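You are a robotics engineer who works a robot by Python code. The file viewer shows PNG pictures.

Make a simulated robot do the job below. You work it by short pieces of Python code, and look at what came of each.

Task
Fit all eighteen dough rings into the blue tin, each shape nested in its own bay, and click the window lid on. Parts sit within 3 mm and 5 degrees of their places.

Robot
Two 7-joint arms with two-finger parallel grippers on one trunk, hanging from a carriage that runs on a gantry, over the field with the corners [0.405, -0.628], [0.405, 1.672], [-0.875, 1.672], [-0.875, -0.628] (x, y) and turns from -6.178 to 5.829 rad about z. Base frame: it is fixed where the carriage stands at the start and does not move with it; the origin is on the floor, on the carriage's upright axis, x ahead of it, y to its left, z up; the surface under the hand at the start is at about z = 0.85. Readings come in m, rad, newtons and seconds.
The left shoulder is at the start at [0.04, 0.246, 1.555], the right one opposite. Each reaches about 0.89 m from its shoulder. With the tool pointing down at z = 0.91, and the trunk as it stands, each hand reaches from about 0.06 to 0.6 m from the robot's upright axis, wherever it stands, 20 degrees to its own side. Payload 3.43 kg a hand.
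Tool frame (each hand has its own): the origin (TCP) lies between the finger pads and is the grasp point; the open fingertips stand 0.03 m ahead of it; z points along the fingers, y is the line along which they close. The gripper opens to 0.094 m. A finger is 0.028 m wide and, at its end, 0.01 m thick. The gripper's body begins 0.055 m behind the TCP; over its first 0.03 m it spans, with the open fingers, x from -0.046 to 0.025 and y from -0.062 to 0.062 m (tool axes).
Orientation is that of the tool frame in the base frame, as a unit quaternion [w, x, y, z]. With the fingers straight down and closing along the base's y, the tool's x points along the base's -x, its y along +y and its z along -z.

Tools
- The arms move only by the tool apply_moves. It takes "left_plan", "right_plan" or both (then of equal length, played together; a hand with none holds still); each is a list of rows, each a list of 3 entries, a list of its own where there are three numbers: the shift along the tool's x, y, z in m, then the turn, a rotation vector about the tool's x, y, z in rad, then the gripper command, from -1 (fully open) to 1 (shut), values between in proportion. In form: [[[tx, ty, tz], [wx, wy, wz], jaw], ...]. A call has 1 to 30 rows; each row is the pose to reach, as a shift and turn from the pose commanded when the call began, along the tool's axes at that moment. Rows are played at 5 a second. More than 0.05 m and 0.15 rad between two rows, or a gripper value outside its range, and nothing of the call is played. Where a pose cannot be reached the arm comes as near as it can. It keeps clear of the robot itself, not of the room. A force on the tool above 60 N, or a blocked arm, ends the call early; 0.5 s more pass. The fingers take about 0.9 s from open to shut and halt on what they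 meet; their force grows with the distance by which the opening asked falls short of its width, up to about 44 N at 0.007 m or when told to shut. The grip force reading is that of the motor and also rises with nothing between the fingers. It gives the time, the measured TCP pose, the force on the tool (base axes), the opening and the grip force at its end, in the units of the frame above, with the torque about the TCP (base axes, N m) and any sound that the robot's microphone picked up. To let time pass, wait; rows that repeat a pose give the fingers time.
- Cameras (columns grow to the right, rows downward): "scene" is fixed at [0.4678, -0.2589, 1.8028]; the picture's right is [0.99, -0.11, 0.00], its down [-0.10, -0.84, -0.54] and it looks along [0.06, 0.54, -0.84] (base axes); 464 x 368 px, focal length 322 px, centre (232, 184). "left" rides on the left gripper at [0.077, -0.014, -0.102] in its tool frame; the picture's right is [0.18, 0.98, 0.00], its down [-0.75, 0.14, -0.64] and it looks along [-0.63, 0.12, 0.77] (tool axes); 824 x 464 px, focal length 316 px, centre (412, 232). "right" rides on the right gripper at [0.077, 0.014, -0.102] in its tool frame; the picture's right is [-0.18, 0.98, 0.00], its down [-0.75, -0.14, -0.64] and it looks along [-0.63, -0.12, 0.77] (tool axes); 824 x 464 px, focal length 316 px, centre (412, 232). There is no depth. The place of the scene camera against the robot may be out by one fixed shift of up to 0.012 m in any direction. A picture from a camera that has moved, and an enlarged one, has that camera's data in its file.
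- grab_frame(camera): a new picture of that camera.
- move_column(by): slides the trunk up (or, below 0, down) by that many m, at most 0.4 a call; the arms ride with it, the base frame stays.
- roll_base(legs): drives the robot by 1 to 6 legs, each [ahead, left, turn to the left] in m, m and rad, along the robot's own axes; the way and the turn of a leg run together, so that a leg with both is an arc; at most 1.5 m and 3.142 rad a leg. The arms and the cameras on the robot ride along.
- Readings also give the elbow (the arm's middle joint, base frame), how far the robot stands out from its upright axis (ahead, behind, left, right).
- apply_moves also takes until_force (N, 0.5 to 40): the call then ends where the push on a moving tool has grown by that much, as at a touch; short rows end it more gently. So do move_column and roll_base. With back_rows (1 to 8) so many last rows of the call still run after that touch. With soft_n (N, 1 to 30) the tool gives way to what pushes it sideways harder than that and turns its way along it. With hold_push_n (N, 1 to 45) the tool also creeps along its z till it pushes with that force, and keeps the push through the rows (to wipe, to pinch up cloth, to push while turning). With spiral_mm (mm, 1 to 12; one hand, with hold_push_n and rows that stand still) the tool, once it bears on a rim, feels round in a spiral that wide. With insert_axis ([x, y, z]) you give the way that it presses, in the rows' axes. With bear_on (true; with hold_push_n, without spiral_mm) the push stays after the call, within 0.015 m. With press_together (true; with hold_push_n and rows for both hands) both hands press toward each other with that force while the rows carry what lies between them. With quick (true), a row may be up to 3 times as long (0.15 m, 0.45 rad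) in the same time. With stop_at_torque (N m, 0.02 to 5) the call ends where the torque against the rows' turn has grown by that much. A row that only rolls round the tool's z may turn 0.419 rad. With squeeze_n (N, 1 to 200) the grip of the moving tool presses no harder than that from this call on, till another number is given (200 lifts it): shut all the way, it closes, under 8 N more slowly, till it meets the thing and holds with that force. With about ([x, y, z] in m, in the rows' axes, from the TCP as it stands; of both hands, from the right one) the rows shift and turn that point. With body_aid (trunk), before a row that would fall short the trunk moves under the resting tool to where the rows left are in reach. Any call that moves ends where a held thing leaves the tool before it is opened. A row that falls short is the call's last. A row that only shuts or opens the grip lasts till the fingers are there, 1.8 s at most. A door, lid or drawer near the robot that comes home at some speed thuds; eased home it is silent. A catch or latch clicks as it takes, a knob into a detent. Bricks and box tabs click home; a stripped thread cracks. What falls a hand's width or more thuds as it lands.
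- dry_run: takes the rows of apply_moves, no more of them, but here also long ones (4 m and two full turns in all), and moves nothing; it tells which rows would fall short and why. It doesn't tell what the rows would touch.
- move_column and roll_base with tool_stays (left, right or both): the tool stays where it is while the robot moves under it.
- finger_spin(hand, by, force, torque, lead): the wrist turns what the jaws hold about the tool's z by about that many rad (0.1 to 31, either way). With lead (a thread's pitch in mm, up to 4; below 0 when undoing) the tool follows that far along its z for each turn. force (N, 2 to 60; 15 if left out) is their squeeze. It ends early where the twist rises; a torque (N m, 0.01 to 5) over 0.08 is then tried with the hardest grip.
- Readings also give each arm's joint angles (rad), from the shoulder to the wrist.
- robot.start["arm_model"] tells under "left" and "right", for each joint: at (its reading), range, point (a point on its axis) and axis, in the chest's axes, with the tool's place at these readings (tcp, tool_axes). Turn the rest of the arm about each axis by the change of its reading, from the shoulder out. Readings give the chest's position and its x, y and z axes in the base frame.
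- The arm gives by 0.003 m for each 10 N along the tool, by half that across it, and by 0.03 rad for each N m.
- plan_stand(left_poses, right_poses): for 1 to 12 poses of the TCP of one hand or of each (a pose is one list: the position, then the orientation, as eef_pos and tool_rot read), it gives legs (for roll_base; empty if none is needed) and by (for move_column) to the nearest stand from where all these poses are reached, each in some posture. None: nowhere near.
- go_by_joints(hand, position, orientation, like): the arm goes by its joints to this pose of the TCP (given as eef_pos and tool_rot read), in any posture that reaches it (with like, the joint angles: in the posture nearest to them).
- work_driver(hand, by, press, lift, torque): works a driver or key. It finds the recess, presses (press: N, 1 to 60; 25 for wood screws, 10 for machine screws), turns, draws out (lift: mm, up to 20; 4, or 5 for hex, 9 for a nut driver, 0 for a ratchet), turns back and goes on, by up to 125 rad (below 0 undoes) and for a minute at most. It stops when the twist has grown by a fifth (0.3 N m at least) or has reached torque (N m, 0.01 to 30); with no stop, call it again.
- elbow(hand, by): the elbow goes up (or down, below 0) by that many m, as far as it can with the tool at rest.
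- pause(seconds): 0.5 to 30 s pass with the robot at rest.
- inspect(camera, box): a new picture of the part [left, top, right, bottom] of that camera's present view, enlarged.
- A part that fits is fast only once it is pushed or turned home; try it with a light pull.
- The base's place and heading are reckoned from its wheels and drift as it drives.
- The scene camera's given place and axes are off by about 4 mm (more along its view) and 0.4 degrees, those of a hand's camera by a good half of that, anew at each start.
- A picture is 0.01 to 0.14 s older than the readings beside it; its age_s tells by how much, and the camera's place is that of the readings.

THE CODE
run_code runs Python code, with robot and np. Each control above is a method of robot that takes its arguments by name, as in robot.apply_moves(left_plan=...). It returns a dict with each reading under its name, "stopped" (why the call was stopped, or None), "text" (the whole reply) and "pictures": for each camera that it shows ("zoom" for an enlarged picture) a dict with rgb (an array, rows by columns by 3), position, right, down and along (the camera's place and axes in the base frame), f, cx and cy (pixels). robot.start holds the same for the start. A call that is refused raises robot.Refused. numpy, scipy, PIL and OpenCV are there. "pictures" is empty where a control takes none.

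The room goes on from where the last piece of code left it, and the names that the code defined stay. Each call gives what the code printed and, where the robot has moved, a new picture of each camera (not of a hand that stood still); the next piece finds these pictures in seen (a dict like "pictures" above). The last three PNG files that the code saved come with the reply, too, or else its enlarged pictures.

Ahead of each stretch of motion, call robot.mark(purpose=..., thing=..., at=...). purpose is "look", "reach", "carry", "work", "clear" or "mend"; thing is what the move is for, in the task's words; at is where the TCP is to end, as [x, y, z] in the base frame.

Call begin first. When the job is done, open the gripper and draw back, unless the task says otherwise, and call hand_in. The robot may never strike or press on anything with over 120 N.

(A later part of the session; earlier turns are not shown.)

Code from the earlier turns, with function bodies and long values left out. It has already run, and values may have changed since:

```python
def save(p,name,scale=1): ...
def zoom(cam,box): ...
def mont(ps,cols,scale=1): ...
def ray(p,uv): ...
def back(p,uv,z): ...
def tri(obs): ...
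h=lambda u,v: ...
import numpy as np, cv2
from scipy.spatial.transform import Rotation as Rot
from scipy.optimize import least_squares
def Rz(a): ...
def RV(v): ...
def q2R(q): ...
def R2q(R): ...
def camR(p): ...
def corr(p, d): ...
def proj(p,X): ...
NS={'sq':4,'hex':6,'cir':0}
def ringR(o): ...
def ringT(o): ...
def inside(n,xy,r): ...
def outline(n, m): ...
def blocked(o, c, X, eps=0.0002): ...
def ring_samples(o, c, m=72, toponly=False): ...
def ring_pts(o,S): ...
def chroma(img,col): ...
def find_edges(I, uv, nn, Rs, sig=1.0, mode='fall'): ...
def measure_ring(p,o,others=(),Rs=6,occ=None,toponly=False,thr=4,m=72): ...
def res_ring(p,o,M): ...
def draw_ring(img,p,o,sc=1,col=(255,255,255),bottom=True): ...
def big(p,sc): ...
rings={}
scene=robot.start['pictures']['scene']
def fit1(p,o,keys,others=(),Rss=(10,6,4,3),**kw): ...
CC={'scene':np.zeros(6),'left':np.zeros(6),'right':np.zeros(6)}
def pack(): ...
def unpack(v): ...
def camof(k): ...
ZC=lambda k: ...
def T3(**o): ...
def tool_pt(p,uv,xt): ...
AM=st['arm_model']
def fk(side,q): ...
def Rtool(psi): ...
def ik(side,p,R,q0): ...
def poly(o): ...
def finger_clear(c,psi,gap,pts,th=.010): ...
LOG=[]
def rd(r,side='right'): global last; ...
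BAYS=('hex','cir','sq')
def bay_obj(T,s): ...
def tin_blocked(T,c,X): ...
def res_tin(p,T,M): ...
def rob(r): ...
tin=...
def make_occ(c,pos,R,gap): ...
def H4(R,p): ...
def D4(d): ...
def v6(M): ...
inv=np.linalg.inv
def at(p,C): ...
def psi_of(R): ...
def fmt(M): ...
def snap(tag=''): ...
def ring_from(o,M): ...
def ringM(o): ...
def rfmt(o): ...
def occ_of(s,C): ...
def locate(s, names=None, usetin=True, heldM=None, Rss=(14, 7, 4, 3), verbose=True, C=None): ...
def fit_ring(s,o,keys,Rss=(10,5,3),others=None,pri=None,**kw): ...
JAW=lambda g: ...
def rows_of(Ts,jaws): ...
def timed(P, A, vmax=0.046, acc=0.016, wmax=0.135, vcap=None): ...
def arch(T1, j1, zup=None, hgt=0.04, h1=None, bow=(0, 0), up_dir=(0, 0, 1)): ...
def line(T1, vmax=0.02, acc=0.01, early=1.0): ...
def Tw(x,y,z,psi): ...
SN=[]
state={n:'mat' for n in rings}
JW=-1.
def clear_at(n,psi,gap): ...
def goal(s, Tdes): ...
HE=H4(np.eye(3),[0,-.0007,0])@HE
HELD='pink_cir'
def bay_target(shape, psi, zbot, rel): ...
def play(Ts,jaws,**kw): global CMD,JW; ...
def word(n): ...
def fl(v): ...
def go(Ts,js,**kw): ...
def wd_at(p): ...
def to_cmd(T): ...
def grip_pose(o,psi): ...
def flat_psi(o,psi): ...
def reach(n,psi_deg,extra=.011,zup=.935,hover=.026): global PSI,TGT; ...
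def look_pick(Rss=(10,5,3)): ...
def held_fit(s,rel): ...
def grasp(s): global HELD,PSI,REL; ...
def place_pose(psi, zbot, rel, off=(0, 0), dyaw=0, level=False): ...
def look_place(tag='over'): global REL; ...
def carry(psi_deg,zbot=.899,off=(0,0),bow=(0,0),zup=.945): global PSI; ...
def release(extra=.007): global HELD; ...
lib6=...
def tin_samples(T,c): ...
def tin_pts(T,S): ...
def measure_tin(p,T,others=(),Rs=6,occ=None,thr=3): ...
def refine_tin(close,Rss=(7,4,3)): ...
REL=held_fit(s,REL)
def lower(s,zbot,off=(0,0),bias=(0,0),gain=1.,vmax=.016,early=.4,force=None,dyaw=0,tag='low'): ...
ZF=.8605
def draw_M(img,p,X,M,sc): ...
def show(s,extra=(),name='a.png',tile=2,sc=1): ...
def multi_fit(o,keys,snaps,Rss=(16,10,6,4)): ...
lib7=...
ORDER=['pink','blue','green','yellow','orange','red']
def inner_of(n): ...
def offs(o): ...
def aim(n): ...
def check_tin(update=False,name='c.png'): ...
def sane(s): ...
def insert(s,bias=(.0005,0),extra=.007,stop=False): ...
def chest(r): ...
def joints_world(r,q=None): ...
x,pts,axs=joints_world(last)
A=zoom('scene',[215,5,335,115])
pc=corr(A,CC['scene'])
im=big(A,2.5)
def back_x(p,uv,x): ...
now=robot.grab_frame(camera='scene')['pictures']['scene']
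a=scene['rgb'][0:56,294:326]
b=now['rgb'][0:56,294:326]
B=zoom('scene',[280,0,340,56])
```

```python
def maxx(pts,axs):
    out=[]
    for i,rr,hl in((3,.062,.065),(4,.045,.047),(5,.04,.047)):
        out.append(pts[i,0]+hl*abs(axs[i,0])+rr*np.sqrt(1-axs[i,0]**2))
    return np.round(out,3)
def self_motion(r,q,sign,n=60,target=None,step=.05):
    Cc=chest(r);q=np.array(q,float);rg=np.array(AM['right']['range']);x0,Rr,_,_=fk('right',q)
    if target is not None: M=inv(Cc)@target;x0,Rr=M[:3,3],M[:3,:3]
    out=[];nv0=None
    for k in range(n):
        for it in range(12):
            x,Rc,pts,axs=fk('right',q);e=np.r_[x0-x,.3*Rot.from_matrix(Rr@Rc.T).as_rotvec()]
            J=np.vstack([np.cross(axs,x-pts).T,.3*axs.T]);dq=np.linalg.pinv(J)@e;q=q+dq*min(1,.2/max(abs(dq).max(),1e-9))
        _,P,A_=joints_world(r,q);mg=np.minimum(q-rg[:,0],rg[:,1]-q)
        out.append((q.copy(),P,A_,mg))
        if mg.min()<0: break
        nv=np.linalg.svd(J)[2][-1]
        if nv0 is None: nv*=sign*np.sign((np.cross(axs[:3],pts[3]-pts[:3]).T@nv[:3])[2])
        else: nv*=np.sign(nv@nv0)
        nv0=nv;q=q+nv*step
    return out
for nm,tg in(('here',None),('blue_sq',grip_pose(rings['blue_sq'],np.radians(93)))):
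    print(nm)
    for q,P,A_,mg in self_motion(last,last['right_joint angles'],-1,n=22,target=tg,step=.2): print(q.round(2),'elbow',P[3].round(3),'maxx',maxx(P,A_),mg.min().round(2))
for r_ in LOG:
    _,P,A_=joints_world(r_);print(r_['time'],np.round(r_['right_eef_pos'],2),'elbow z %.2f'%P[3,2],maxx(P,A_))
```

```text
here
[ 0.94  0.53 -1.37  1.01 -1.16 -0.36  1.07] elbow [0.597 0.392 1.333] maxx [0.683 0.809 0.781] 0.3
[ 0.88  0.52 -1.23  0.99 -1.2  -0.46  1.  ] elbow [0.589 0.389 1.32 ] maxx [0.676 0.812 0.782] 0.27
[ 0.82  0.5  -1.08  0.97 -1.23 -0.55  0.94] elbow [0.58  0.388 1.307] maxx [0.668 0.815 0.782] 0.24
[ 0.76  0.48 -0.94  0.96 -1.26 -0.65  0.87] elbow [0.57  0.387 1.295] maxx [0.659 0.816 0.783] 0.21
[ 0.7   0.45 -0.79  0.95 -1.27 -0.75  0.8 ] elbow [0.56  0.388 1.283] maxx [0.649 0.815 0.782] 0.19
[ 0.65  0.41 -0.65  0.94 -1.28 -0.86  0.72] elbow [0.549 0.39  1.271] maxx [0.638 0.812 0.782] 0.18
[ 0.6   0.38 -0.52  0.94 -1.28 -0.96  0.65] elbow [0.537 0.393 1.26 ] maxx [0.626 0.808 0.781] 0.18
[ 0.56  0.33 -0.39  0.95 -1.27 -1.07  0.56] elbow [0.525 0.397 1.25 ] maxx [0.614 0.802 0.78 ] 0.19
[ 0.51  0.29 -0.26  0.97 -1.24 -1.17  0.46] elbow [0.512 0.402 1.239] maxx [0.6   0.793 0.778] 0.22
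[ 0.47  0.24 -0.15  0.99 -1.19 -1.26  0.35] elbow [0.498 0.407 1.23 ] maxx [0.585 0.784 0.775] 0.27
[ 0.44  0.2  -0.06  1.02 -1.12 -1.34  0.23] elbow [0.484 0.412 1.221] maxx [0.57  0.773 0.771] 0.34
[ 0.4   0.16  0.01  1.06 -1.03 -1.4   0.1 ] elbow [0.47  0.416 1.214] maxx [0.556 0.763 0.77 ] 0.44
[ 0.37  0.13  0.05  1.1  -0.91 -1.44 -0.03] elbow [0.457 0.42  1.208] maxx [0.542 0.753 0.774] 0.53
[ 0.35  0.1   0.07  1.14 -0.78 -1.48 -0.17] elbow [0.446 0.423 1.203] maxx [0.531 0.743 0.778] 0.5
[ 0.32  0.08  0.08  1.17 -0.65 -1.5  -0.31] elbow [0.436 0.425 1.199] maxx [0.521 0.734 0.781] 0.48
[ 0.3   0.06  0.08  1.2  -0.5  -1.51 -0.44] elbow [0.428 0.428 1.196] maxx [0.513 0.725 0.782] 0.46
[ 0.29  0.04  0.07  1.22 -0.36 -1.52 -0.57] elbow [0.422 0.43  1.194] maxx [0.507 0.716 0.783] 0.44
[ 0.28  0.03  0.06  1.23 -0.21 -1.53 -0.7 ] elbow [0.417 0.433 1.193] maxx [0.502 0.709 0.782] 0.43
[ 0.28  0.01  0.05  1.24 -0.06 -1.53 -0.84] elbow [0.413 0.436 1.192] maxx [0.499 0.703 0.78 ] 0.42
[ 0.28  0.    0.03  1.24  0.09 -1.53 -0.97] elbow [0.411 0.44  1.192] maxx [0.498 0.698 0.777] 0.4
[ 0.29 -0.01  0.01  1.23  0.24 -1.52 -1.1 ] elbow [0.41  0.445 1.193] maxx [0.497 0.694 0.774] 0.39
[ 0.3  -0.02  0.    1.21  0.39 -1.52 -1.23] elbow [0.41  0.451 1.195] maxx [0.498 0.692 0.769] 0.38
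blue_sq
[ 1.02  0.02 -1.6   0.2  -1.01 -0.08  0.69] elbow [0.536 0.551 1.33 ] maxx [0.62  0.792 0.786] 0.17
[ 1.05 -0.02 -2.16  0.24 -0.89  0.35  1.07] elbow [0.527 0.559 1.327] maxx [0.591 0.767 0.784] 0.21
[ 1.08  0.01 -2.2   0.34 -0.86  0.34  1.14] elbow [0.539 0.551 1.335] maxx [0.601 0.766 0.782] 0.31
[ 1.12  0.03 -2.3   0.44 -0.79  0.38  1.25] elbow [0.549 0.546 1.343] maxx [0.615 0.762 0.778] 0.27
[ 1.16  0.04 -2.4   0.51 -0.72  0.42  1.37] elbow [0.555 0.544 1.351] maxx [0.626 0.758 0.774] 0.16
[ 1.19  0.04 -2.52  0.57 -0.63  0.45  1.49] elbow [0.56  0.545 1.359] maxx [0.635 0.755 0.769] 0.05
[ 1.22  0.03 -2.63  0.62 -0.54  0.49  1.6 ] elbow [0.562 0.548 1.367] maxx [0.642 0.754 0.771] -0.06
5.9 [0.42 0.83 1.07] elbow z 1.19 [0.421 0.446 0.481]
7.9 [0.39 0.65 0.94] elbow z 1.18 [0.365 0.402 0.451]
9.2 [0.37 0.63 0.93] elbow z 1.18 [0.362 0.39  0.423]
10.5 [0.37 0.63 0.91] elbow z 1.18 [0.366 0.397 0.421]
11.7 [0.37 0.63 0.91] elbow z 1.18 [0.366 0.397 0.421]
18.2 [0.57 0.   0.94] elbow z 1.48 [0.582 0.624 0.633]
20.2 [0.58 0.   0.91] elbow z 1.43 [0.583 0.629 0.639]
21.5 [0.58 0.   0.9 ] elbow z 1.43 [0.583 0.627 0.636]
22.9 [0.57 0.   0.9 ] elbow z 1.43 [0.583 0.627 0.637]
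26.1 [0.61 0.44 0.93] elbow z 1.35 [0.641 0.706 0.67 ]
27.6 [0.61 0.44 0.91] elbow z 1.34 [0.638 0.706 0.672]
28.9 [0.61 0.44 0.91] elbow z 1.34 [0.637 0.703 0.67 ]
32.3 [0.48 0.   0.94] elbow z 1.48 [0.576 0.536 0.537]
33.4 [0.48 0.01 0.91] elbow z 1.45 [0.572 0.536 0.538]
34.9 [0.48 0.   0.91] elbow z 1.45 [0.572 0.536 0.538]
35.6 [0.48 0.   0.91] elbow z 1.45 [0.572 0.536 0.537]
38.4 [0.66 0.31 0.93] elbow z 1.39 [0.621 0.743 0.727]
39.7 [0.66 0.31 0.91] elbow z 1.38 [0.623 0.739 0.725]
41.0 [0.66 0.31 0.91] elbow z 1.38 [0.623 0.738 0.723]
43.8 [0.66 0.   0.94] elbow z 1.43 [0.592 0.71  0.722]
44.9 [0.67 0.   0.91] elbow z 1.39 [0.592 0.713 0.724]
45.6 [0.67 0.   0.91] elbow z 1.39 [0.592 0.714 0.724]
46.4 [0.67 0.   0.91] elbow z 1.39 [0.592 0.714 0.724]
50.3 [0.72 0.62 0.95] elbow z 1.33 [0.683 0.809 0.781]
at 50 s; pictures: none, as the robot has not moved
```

```python
s=snap('stopped');CMD=s['Tm'].copy();SN.pop()
robot.mark(purpose='mend',thing='forearm clear of the wall',at=[.665,.635,.955])
T1=Tw(.665,.635,.955,np.radians(90));Ts=line(T1,vmax=.02)
play(Ts,[JW]*len(Ts));_,P,A_=joints_world(last);print(maxx(P,A_))
sm=self_motion(last,last['right_joint angles'],-1,n=22,step=.2);print([(round(P[3,2],3),float(maxx(P,A_)[1]),round(q[4],2)) for q,P,A_,mg in sm])
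```

```text
t 51.8 [667.3 635.2 956.0] psi 89.60 tilt 0.16 -0.49 err [2.3 0.2 1. ] F [0.0, 0.4, 0.0] gap 0.0583 grip 0.0 q [0.9, 0.6, -1.4, 1.2, -1.2, -0.5, 1.1] ['the right forearm leant on something, up to 8 N', 'stops so far: 1']
[0.681 0.76  0.722]
[(np.float64(1.327), 0.76, np.float64(-1.17)), (np.float64(1.311), 0.765, np.float64(-1.22)), (np.float64(1.296), 0.768, np.float64(-1.26)), (np.float64(1.281), 0.77, np.float64(-1.3)), (np.float64(1.267), 0.771, np.float64(-1.33)), (np.float64(1.254), 0.77, np.float64(-1.36)), (np.float64(1.241), 0.767, np.float64(-1.37)), (np.float64(1.23), 0.762, np.float64(-1.38)), (np.float64(1.22), 0.756, np.float64(-1.37)), (np.float64(1.211), 0.747, np.float64(-1.34)), (np.float64(1.203), 0.736, np.float64(-1.28)), (np.float64(1.197), 0.725, np.float64(-1.18)), (np.float64(1.192), 0.713, np.float64(-1.07)), (np.float64(1.188), 0.702, np.float64(-0.94)), (np.float64(1.185), 0.692, np.float64(-0.8)), (np.float64(1.183), 0.682, np.float64(-0.66)), (np.float64(1.181), 0.673, np.float64(-0.51)), (np.float64(1.18), 0.664, np.float64(-0.36)), (np.float64(1.179), 0.656, np.float64(-0.21)), (np.float64(1.179), 0.65, np.float64(-0.06)), (np.float64(1.179), 0.644, np.float64(0.09)), (np.float64(1.179), 0.639, np.float64(0.25))]
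at 52 s; pictures: scene, right, 171_zoom.png, 172_zoom.png, 173_zoom.png
```

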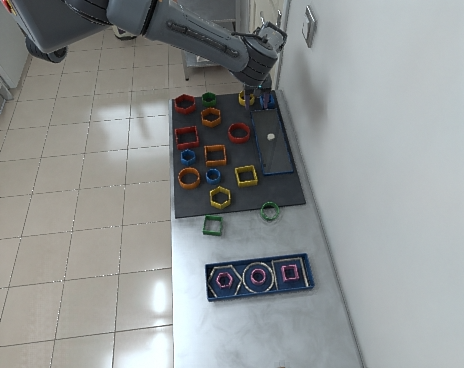

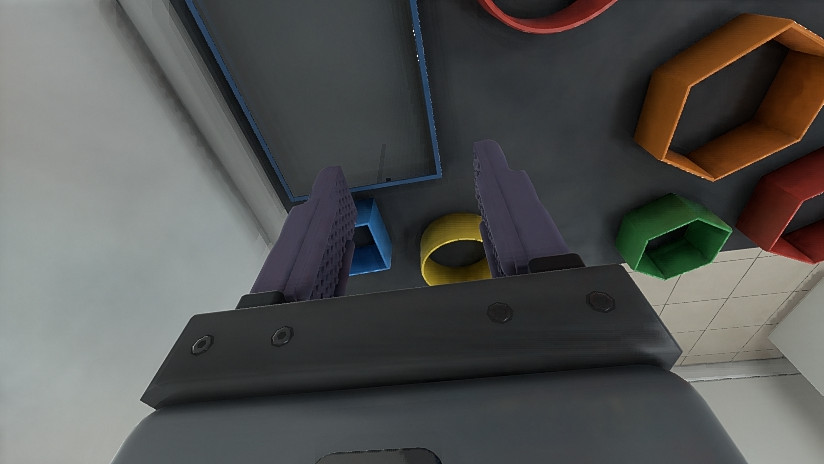

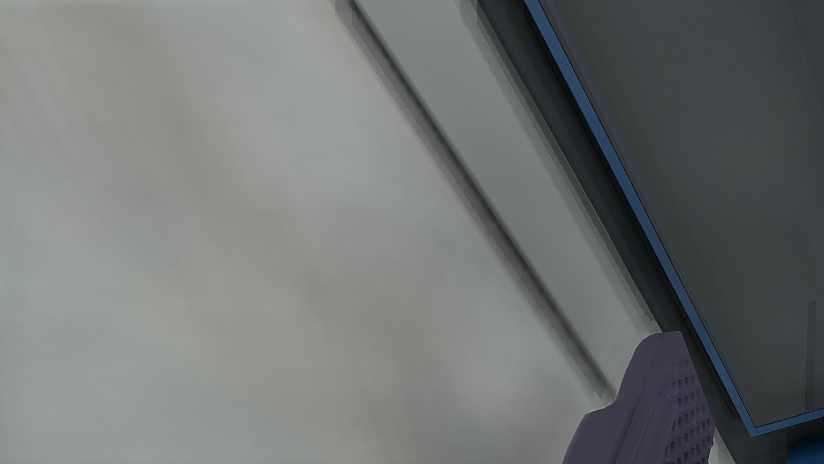

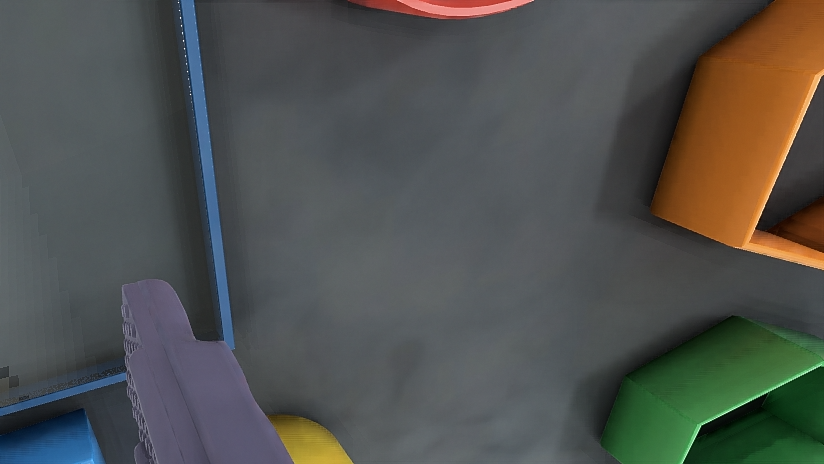

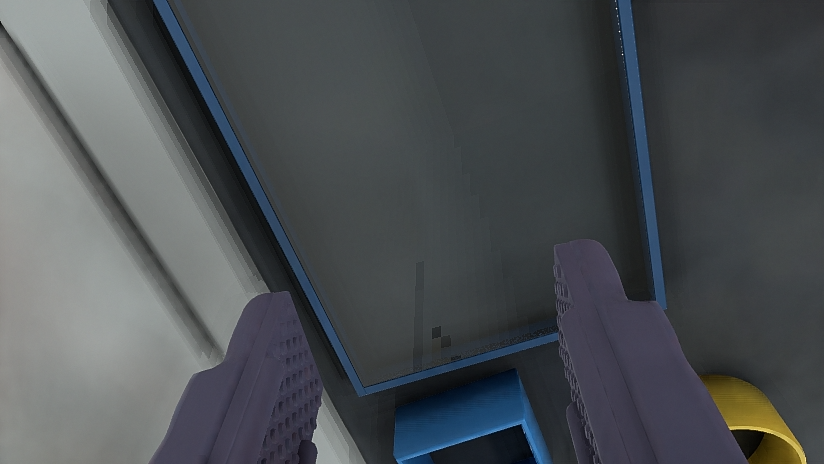

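```python
r=robot.elbow(hand='right',by=-.148);p,R=rd(r)
print([l for l in r['text'].split('\n') if not l.startswith('left')])
_,P,A_=joints_world(last);print(maxx(P,A_))
sm=self_motion(last,last['right_joint angles'],-1,n=10,step=.2,target=grip_pose(rings['blue_sq'],np.radians(93)))
for q,P,A_,mg in sm: print(q.round(2),P[3].round(3),maxx(P,A_),mg.min().round(2))
```

```text
['time: 54.6', 'right_eef_pos: [0.6676, 0.6353, 0.9562]', 'right_tool_rot: [0.004, -0.705, 0.71, -0.002]', 'right_wrist_force: [-0.7, 0.7, 0.2]', 'right_torque: [-0.03, 0.03, 0.0]', 'right_finger_gap: 0.0583', 'right_grip_force: 0.1', 'right_joint angles: [0.211, 0.037, 0.044, 1.342, -0.768, -1.536, -0.271]', 'right_elbow: [0.4019, 0.4179, 1.1878]', 'trunk travel left (down, up): [-0.663, 0.118]', 'robot x, y, heading: [0.1388, 0.5581, 0.576]', 'stands out: [0.537, 0.103, 0.482, 0.329]', 'chest position: [0.1397, 0.5598, 1.5091]', 'chest axes: [[0.8391, 0.544, 0.0001], [-0.544, 0.8391, -0.0001], [-0.0001, 0.0, 1.0]]', 'stops so far: 1']
[0.486 0.69  0.723]
[ 0.61  0.06 -0.25  0.64 -0.52 -1.18 -0.39] [0.499 0.483 1.25 ] [0.589 0.754 0.785] 0.46
[ 0.58  0.04 -0.19  0.68 -0.41 -1.22 -0.52] [0.489 0.484 1.243] [0.578 0.746 0.787] 0.44
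[ 0.56  0.01 -0.15  0.71 -0.28 -1.25 -0.66] [0.479 0.487 1.238] [0.568 0.738 0.789] 0.41
[ 0.54 -0.02 -0.11  0.73 -0.15 -1.26 -0.8 ] [0.471 0.492 1.235] [0.56  0.73  0.789] 0.38
[ 0.53 -0.04 -0.08  0.74 -0.01 -1.27 -0.94] [0.464 0.498 1.234] [0.553 0.724 0.788] 0.36
[ 0.53 -0.07 -0.05  0.73  0.12 -1.27 -1.08] [0.46  0.506 1.234] [0.548 0.719 0.786] 0.33
[ 0.54 -0.1  -0.02  0.71  0.25 -1.25 -1.22] [0.457 0.514 1.237] [0.545 0.716 0.783] 0.3
[ 0.56 -0.13  0.02  0.68  0.38 -1.23 -1.36] [0.456 0.524 1.242] [0.544 0.714 0.778] 0.27
[ 0.59 -0.16  0.08  0.65  0.5  -1.19 -1.49] [0.456 0.534 1.248] [0.544 0.715 0.773] 0.24
[ 0.62 -0.19  0.15  0.6   0.6  -1.13 -1.62] [0.459 0.545 1.257] [0.546 0.717 0.768] 0.21
at 55 s; pictures: scene
```

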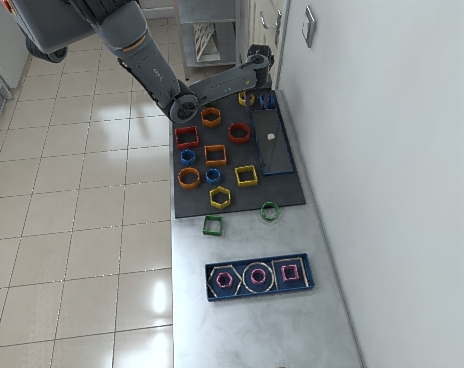

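```python
_play=play
def play(Ts,jaws,**kw):
    r=_play(Ts,jaws,**kw);_,P,A_=joints_world(r);m=maxx(P,A_)
    if m.max()>.72: print('   elbow z %.2f reach in x'%P[3,2],m)
    return r
TGT='blue_sq';o=rings[TGT];PSI=flat_psi(o,np.radians(93));Tg=grip_pose(o,PSI);T1=Tg.copy();T1[2,3]+=.026;T1[:2,3]-=[.002,0]
robot.mark(purpose='reach',thing=word(TGT),at=fl(Tg[:3,3]))
Ts=line(T1,vmax=.02,early=.85);go(Ts,[JW]*len(Ts));s=look_pick();check_tin()
```

```text
t 56.5 [729.6 706.9 935.8] psi 93.00 tilt 0.33 -0.15 err [ 4.1 -0.   2.8] F [0.4, 0.0, 0.3] gap 0.0583 grip 0.1 q [0.6, 0.1, -0.2, 0.8, -0.6, -1.3, -0.4] ['stops so far: 1']
   elbow z 1.24 reach in x [0.579 0.754 0.785]
 locate: n 414 med 0.32 | tool by sight [729.1 707.2 935.0] psi 93.08 tilt 0.19 -0.16 | by readings [729.8 706.2 935.8] psi 93.10 tilt 0.34 -0.25 | cmd [725.5 706.9 933.0] psi 93.21 tilt -0.00 -0.00
  blue_sq [727.5 706.9 862.5] yaw 3.26 tilt 0.00 0.00 418 0.29 moved [ 0. -0.  0.]
 tin moved [-0.01  0.03 -0.01] 800 0.17
 hex | pink -0.0 -0.1 0.1 (d 0.2 n68)
 cir | pink -0.9 -0.2 0.0 (d 0.2 n70)
 sq | pink -0.8 -1.0 -0.1 (d 0.3 n65)
at 56 s; pictures: scene, right, a.png, c.png
```

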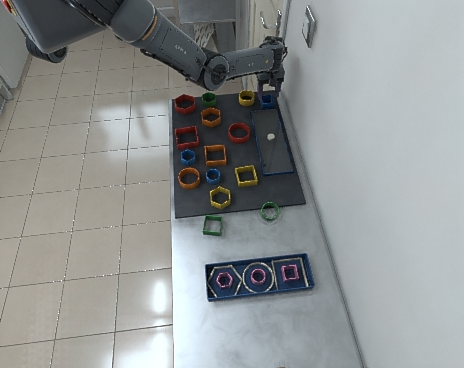

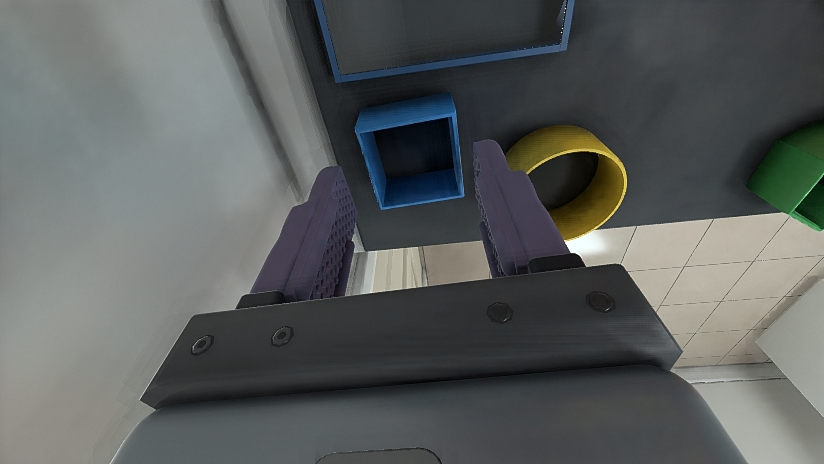

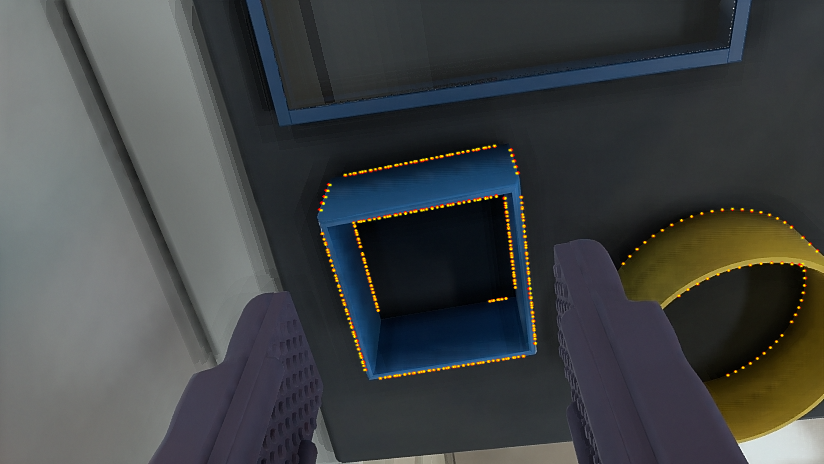

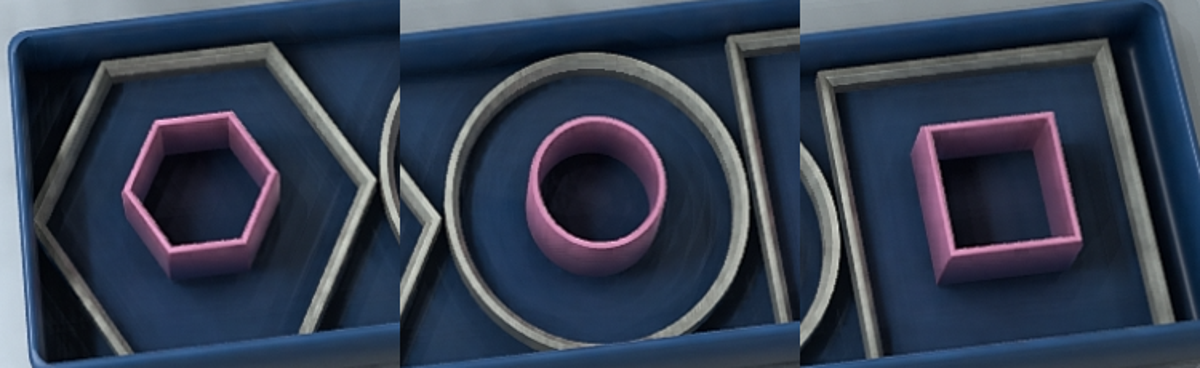

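```python
CMD=CMD@D4(v6(inv(CMD)@s['T'])*[1,1,1,.7,.7,.7]);s['cmd']=CMD.copy()
s=grasp(s)
s=carry(90,zbot=.8955,off=aim(HELD)[0],bow=(-.09,0))
```

```text
t 58.1 [726.5 705.0 906.1] psi 93.08 tilt 0.33 -0.32 err [-1.  -1.9 -0.9] F [-0.5, -0.6, -0.3] gap 0.0583 grip 0.1 q [0.6, 0.1, -0.2, 0.7, -0.5, -1.2, -0.4] ['stops so far: 1']
   elbow z 1.25 reach in x [0.585 0.752 0.784]
 locate: n 292 med 0.47 | tool by sight [727.4 706.8 907.3] psi 93.18 tilt 0.25 -0.13 | by readings [727.3 704.8 907.0] psi 93.17 tilt 0.41 -0.22 | cmd [727.5 706.9 907.0] psi 93.30 tilt -0.06 0.05
  blue_sq [727.5 706.9 862.5] yaw 3.19 tilt 0.00 0.00 329 0.5 moved [0. 0. 0.]
  in tool [ 0.1  0.  44.8]
 t 59.4 [726.6 705.3 906.0] psi 93.16 tilt -0.08 -0.08 err [-0.9 -1.6 -1. ] F [-0.4, 0.0, -0.1] gap 0.0474 grip 12.1 q [0.6, 0.1, -0.2, 0.6, -0.5, -1.2, -0.4] ['right_mean force: [-0.09, 0.06, 0.09]', 'stops so far: 1']
   elbow z 1.25 reach in x [0.587 0.752 0.785]
  held [727.1 707.3 862.5] yaw 2.85 tilt 0.73 -0.06 265 0.13 in tool [-0.51  0.35 44.86] lean [ 0.67 -0.08]
 t 64.4 [668.0 2.3 938.4] psi 89.84 tilt -0.41 -0.24 err [-1.9 -1.4 -2. ] F [0.5, 0.1, 0.5] gap 0.0474 grip 11.8 q [-0.1, 0.6, 1.3, 0.8, -0.9, -1.2, -1.5] ['stops so far: 1']
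 locate: n 318 med 0.18 | tool by sight [665.6 3.2 937.9] psi 89.65 tilt -0.16 -0.27 | by readings [666.9 2.1 938.7] psi 89.75 tilt -0.28 -0.12 | cmd [669.9 3.7 940.4] psi 89.91 tilt -0.67 -0.08
  held [664.5 3.7 893.3] yaw -0.02 tilt 0.58 1.29 190 0.11 in tool [-0.62  1.33 44.63] lean [ 0.73 -1.57]
  off bay [-3.21  0.17] yaw 0.42
at 64 s; pictures: scene, right, a.png
```

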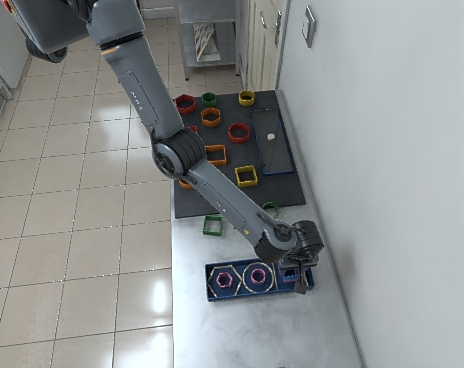

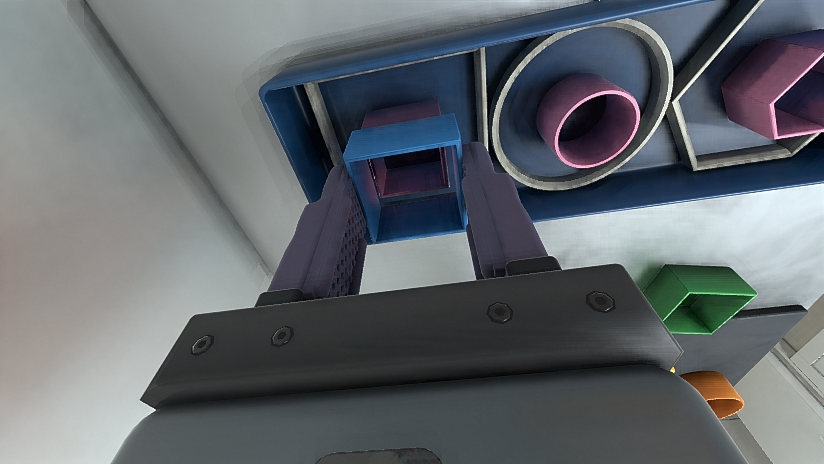

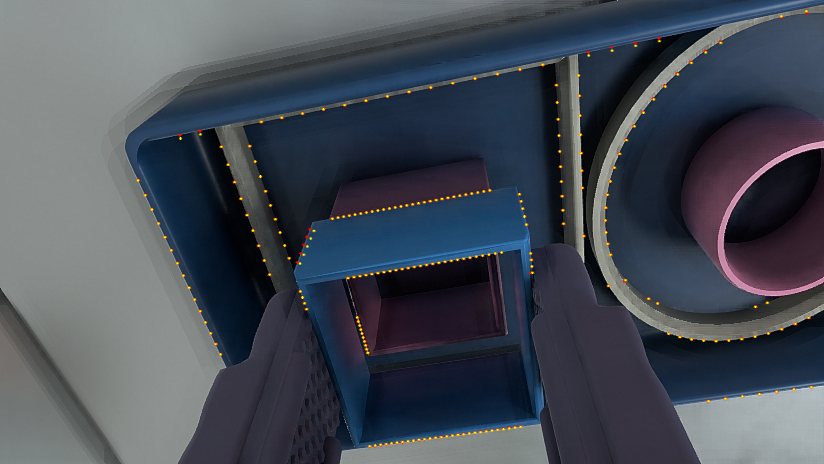

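```python
lib8=r'''
def held_fit(s,rel,first=False,Rss=(6,4,3)):
    # pose of the held ring in the tool; the pads leave it free only along x and z and about y
    o=rings[HELD];C=s['C'];T=s['T'];occ=occ_of(s,C);d=np.zeros(6);ref=rel if first else REL0
    sig=np.array([.002,.0004,.002,.008,.03,.012] if first else [.0005,.0001,.0005,.0015,.008,.002])
    def mk(d): 
        M=ref.copy();M[:3,3]+=d[:3];M[:3,:3]=RV(d[3:])@ref[:3,:3];return M
    d[:3]=rel[:3,3]-ref[:3,3];d[3:]=Rot.from_matrix(rel[:3,:3]@ref[:3,:3].T).as_rotvec()
    oth=[q for n,q in rings.items() if state[n]=='mat']
    for Rs in Rss:
        q=ring_from(o,T@mk(d));p=at(s['tiles'][2],C);M=measure_ring(p,q,oth,Rs,occ=occ,m=120,thr=3)
        f=lambda d:np.r_[rob(res_ring(p,ring_from(o,T@mk(d)),M)/max(.6,Rs/4))*.5,d/sig]
        d=least_squares(f,d,x_scale=[1e-3]*3+[.02]*3).x
    r=mk(d);q=ring_from(o,T@r);rr=res_ring(p,q,M);k,med=len(rr),float(np.median(abs(rr)))
    print('  held',rfmt(q),k,round(med,2),'in tool',np.round(r[:3,3]*1000,2),'lean',np.round(np.degrees(r[:2,2]),2))
    s['q']=q;s['ok']=k>50 and med<.7;s['lastM']=(q,[(p,M)]);return r
def grasp(s,sq=15):
    global HELD,REL,PSI,REL0
    n=TGT;assert s['ok'];o=rings[n];o.update(s['q']);PSI=flat_psi(o,PSI)
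    Ts=line(goal(s,grip_pose(o,PSI)),vmax=.012,early=.4)
    r=play(Ts,[JW]*len(Ts),until_force=6);assert not r['stopped']
    s=look_pick(Rss=(6,3));s['good']=False;assert s['ok'];o.update(s['q']);rel=inv(s['T'])@ringM(o)
    assert np.hypot(rel[0,3]-XO,rel[1,3])<.003
    r=play([CMD.copy()],[1.],squeeze_n=sq);assert abs(r['right_finger_gap']-o['D'])<.003
    HELD=n;state[n]='held';C=s['C'];s=snap('grip '+n);s['good']=False;rel[1,3]=.00045
    s['C']=C;s['T']=C@inv(HE);s['Ms']=[]
    REL=held_fit(s,rel,True,Rss=(10,6,4,3));REL0=REL.copy();assert s['ok'];show(s,[s['lastM']],'b.png');return s
XO=0.
def look_place(tag='over'):
    global REL
    s=snap(tag+' '+HELD);locate(s,heldM=REL,names=[],verbose=False);REL=held_fit(s,REL);s['off'],dy=offs(s['q'])
    ra=np.concatenate([res_tin(at(p,s['C']),tin,M) for p,n,M in s['Ms']])
    print('  tin n',len(ra),'med %.2f'%np.median(abs(ra)),'sight-readings',np.round((s['T']-s['Tm'])[:3,3]*1e3,1),'sight-cmd',np.round((s['T']-s['cmd'])[:3,3]*1e3,1),'OFF BAY',np.round(s['off']*1000,2),'yaw %.2f'%np.degrees(dy))
    show(s,[s['lastM']]);return s
'''
open('lib8.py','w').write(lib8);exec(lib8)
g=[x for x in SN if x['tag']=='grip blue_sq'][0];rel=inv(g['T'])@ringM(g['q']);rel[1,3]=.00045
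REL=held_fit(g,rel,True);REL0=REL.copy()
SN.pop();s=look_place()
hq=s['q'];ex=[s['lastM']]
for n in('pink_sq','pink_cir','pink_hex'):
    q,k,med=fit_ring(s,rings[n],['x','y'],Rss=(5,3),others=[hq]);print(n,offs(q)[0]*1e3,offs(rings[n])[0]*1e3,k,med);ex.append(s['lastM'])
show(s,ex,sc=2)
```

```text
held [727.1 707.2 862.5] yaw 2.86 tilt 0.69 -0.04 152 0.15 in tool [-0.48  0.36 44.83] lean [ 0.64 -0.1 ]
  held [665.4 3.7 893.2] yaw -0.69 tilt 0.57 -0.18 120 0.08 in tool [-0.66  0.44 44.75] lean [ 0.72 -0.09]
  tin n 317 med 0.18 sight-readings [-1.2  1.1 -0.8] sight-cmd [-4.2 -0.5 -2.5] OFF BAY [-2.31  0.2 ] yaw -0.26
pink_sq [-0.9055 -1.2728] [-0.5366 -0.8078] 88 0.11
pink_cir [-0.9036 -0.5604] [-0.7101 -0.2858] 176 0.42
pink_hex [-0.3165 -0.2203] [ 0.18  -0.105] 41 0.11
at 64 s; pictures: a.png
```

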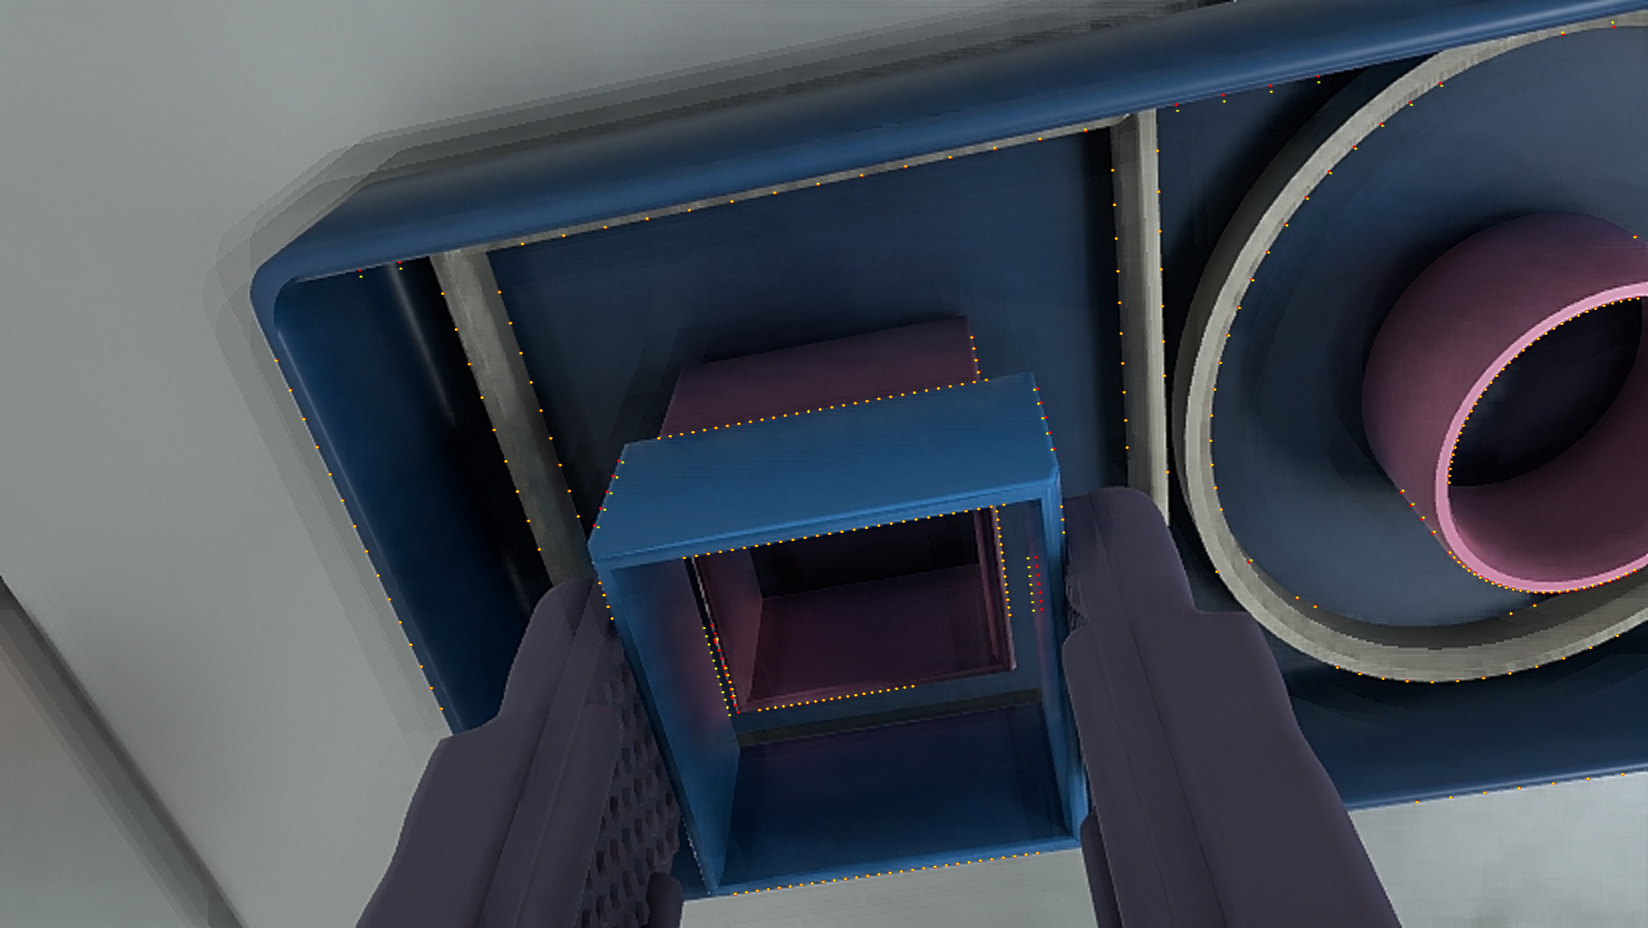

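```python
lib6=lib6.replace("""    for q in others:
        if abs(q['y']-T['y'])<.2: ok&=~(blocked(q,c,Xb)""","""    if wi.any():
        for e_ in(-.0005,.0025,.004):
            d=X+dn*e_-c;Xe=c+d*((T['zf']-.001-c[2])/d[:,2])[:,None]
            for s in BAYS: ok&=~wi|~blocked(bay_obj(T,s),c,Xe)
            for q in others:
                if abs(q['y']-T['y'])<.2: ok&=~wi|~blocked(q,c,Xe)
    for q in others:
        if abs(q['y']-T['y'])<.2: ok&=~(blocked(q,c,Xb)""")
open('lib6.py','w').write(lib6);exec(lib6)
for x in SN[:-5]: x['good']=False
def wd_at(p):
    D=[(np.linalg.norm(s['T'][:2,3]-p[:2]),s['T'][:3,3]-s['cmd'][:3,3]) for s in SN if 'T' in s and s.get('good',True)]
    w=np.array([1/(d+.08)**3*.6**(len(D)-i) for i,(d,_) in enumerate(D)]);return (w@np.array([v for _,v in D]))/w.sum()
SN.pop();s=look_place()
for n in('pink_sq','pink_cir','pink_hex'):
    q,k,med=fit_ring(s,rings[n],['x','y'],Rss=(5,3),others=[s['q']]);print(n,offs(q)[0]*1e3,offs(rings[n])[0]*1e3,k,med)
rings['pink_sq']['x']-=.00015;rings['pink_sq']['y']-=.0001
s=insert(s,bias=(.0003,0),extra=.011)
```

```text
held [665.4 4.3 893.0] yaw -0.56 tilt 0.35 -0.15 120 0.08 in tool [-0.67  0.44 44.75] lean [ 0.72 -0.09]
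  tin n 287 med 0.14 sight-readings [-1.2  1.8 -0.9] sight-cmd [-4.2  0.3 -2.6] OFF BAY [-2.34  0.78] yaw -0.13
pink_sq [-0.9266 -0.8201] [-0.5366 -0.8078] 94 0.1
pink_cir [-0.9187 -0.253 ] [-0.7101 -0.2858] 177 0.33
pink_hex [-0.3795 -0.1806] [ 0.18  -0.105] 40 0.14
 t 65.2 [669.8 2.0 934.8] psi 89.68 tilt -0.73 -0.08 err [-2.  -0.7 -3.6] F [0.0, -0.9, 0.5] gap 0.0474 grip 11.9 q [-0.1, 0.6, 1.2, 0.8, -0.8, -1.2, -1.5] ['stops so far: 1']
  held [667.1 3.7 890.2] yaw -0.60 tilt -0.18 -0.06 111 0.08 in tool [-0.72  0.41 44.89] lean [ 0.7 -0.1]
  tin n 282 med 0.16 sight-readings [-1.4  1.7  0.2] sight-cmd [-4.4  0.9 -3.3] OFF BAY [-0.61  0.12] yaw -0.17
 t 66.9 [669.0 1.4 910.5] psi 90.32 tilt -0.81 -0.16 err [-2.9 -0.5 -2.2] F [0.5, -0.6, 0.1] gap 0.0474 grip 12.3 q [-0.1, 0.6, 1.2, 0.7, -0.8, -1.1, -1.5] ['stops so far: 1']
  held [667.9 2.8 865.3] yaw -0.07 tilt -0.14 -0.10 112 0.07 in tool [-0.68  0.35 44.8 ] lean [ 0.76 -0.09]
  tin n 225 med 0.15 sight-readings [-0.5  1.4 -0.3] sight-cmd [-3.8  0.9 -2.6] OFF BAY [ 0.22 -0.7 ] yaw 0.36
STOPPED stopped in row 5 (right hand): the force on the tool changed by as much as was asked; the commanded pose now lies on the row's line, as far along as the tool got
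 t 68.6 [668.8 1.8 904.9] psi 90.16 tilt -0.81 -0.16 err [-2.9 -0.3 -1.8] F [-0.1, 0.9, -0.2] gap 0.0474 grip 12.1 q [-0.1, 0.6, 1.2, 0.7, -0.7, -1.1, -1.5] ['stops so far: 1']
  held [667.5 3.1 860.7] yaw -0.10 tilt -0.17 -0.11 83 0.07 in tool [-0.62  0.38 44.72] lean [ 0.69 -0.09]
  tin n 211 med 0.13 sight-readings [-0.9  1.9  0.2] sight-cmd [-3.9  1.  -1.2] OFF BAY [-0.19 -0.49] yaw 0.33
 t 69.9 [668.9 1.9 904.8] psi 89.67 tilt -0.81 -0.16 err [-2.8 -0.2 -1.9] F [-0.5, -0.4, -0.8] gap 0.0581 grip 0.1 q [-0.1, 0.6, 1.2, 0.7, -0.7, -1.1, -1.5] ['right_mean force: [0.23, -0.08, 0.14]', 'stops so far: 1']
  placed blue_sq [666.1 2.9 860.8] yaw -0.40 tilt 0.00 0.00 178 0.14 off [-1.58 -0.67  0.9 ] yaw 0.03
at 70 s; pictures: scene, right, a.png, b.png
```

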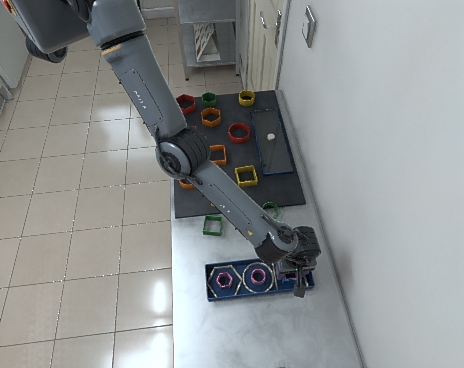

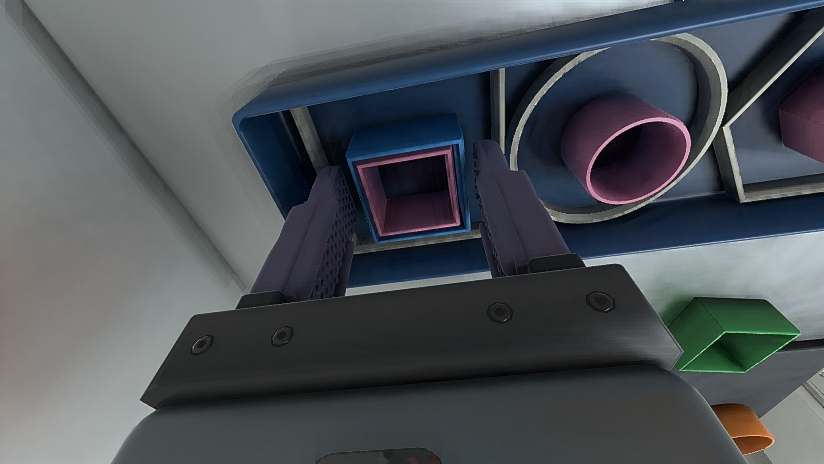

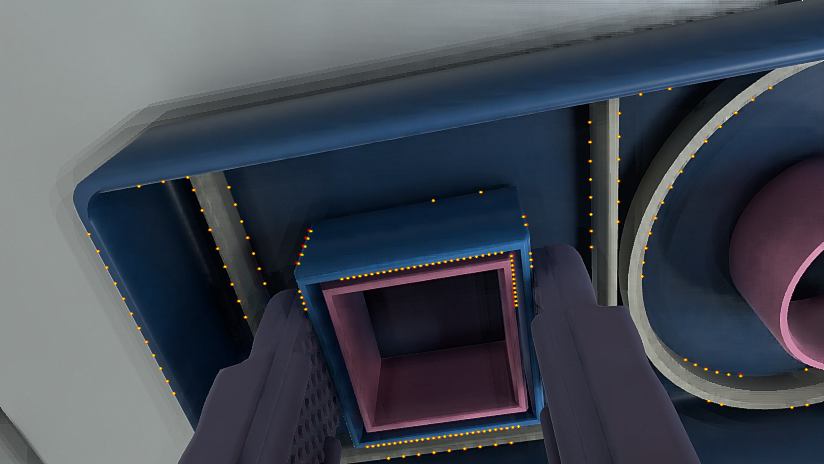

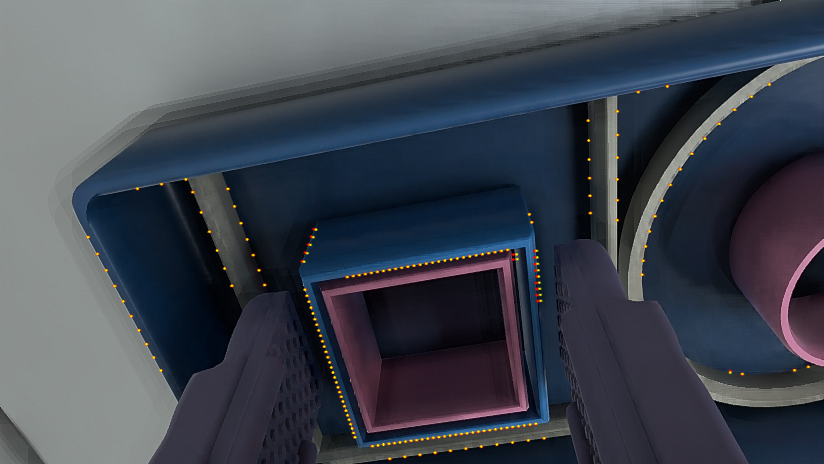

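```python
def lower(s,zbot,off=(0,0),bias=(0,0),gain=1.,vmax=.016,early=.4,force=None,dyaw=0,tag='low',**kw):
    assert s['ok']
    Td=place_pose(psi_of(s['T'][:3,:3]),zbot,REL,np.array(off)-np.array(bias),dyaw)
    d=v6(inv(s['T'])@Td);d[[0,1,3,4,5]]*=gain
    Ts=line(CMD@D4(d),vmax=vmax,early=early)
    if force is not None: kw['until_force']=force
    r=play(Ts,[1.]*len(Ts),**kw);s=look_place(tag);s['stopped']=r['stopped'];s['good']=False;return s
lib7=lib7.replace("dyaw=dy*.6,tag='down')","dyaw=dy*.6,tag='down',squeeze_n=5)");open('lib7.py','w').write(lib7);exec(lib7)
s=reach('blue_hex',27);check_tin()
```

```text
reach blue_hex psi 27.3 clear 13.3
 t 75.4 [394.3 461.3 932.0] psi 27.07 tilt 0.19 -0.31 err [-0.8  0.9 -1.8] F [-0.1, 0.4, 0.1] gap 0.0581 grip 0.1 q [-0.7, 0.4, -0.2, 2.1, -0.6, -1.3, 1.1] ['stops so far: 1']
 locate: n 794 med 0.42 | tool by sight [394.8 460.7 933.4] psi 27.10 tilt 0.22 -0.16 | by readings [394.0 461.1 932.8] psi 27.22 tilt 0.20 -0.27 | cmd [395.1 460.4 933.8] psi 27.27 tilt -0.00 0.00
  blue_hex [393.5 460.5 862.5] yaw -2.99 tilt 0.00 0.00 430 0.38 moved [-0. -0.  0.]
 tin moved [-0.02  0.05 -0.01] 738 0.16
 hex | pink -0.0 -0.2 0.1 (d 0.2 n68)
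 cir | pink -0.9 -0.2 0.0 (d 0.2 n70)
 sq | pink -0.6 -0.9 0.1 (d 0.1 n65) | blue -1.5 -0.6 -0.1 (d 0.1 n67)
at 75 s; pictures: scene, right, a.png, c.png
```

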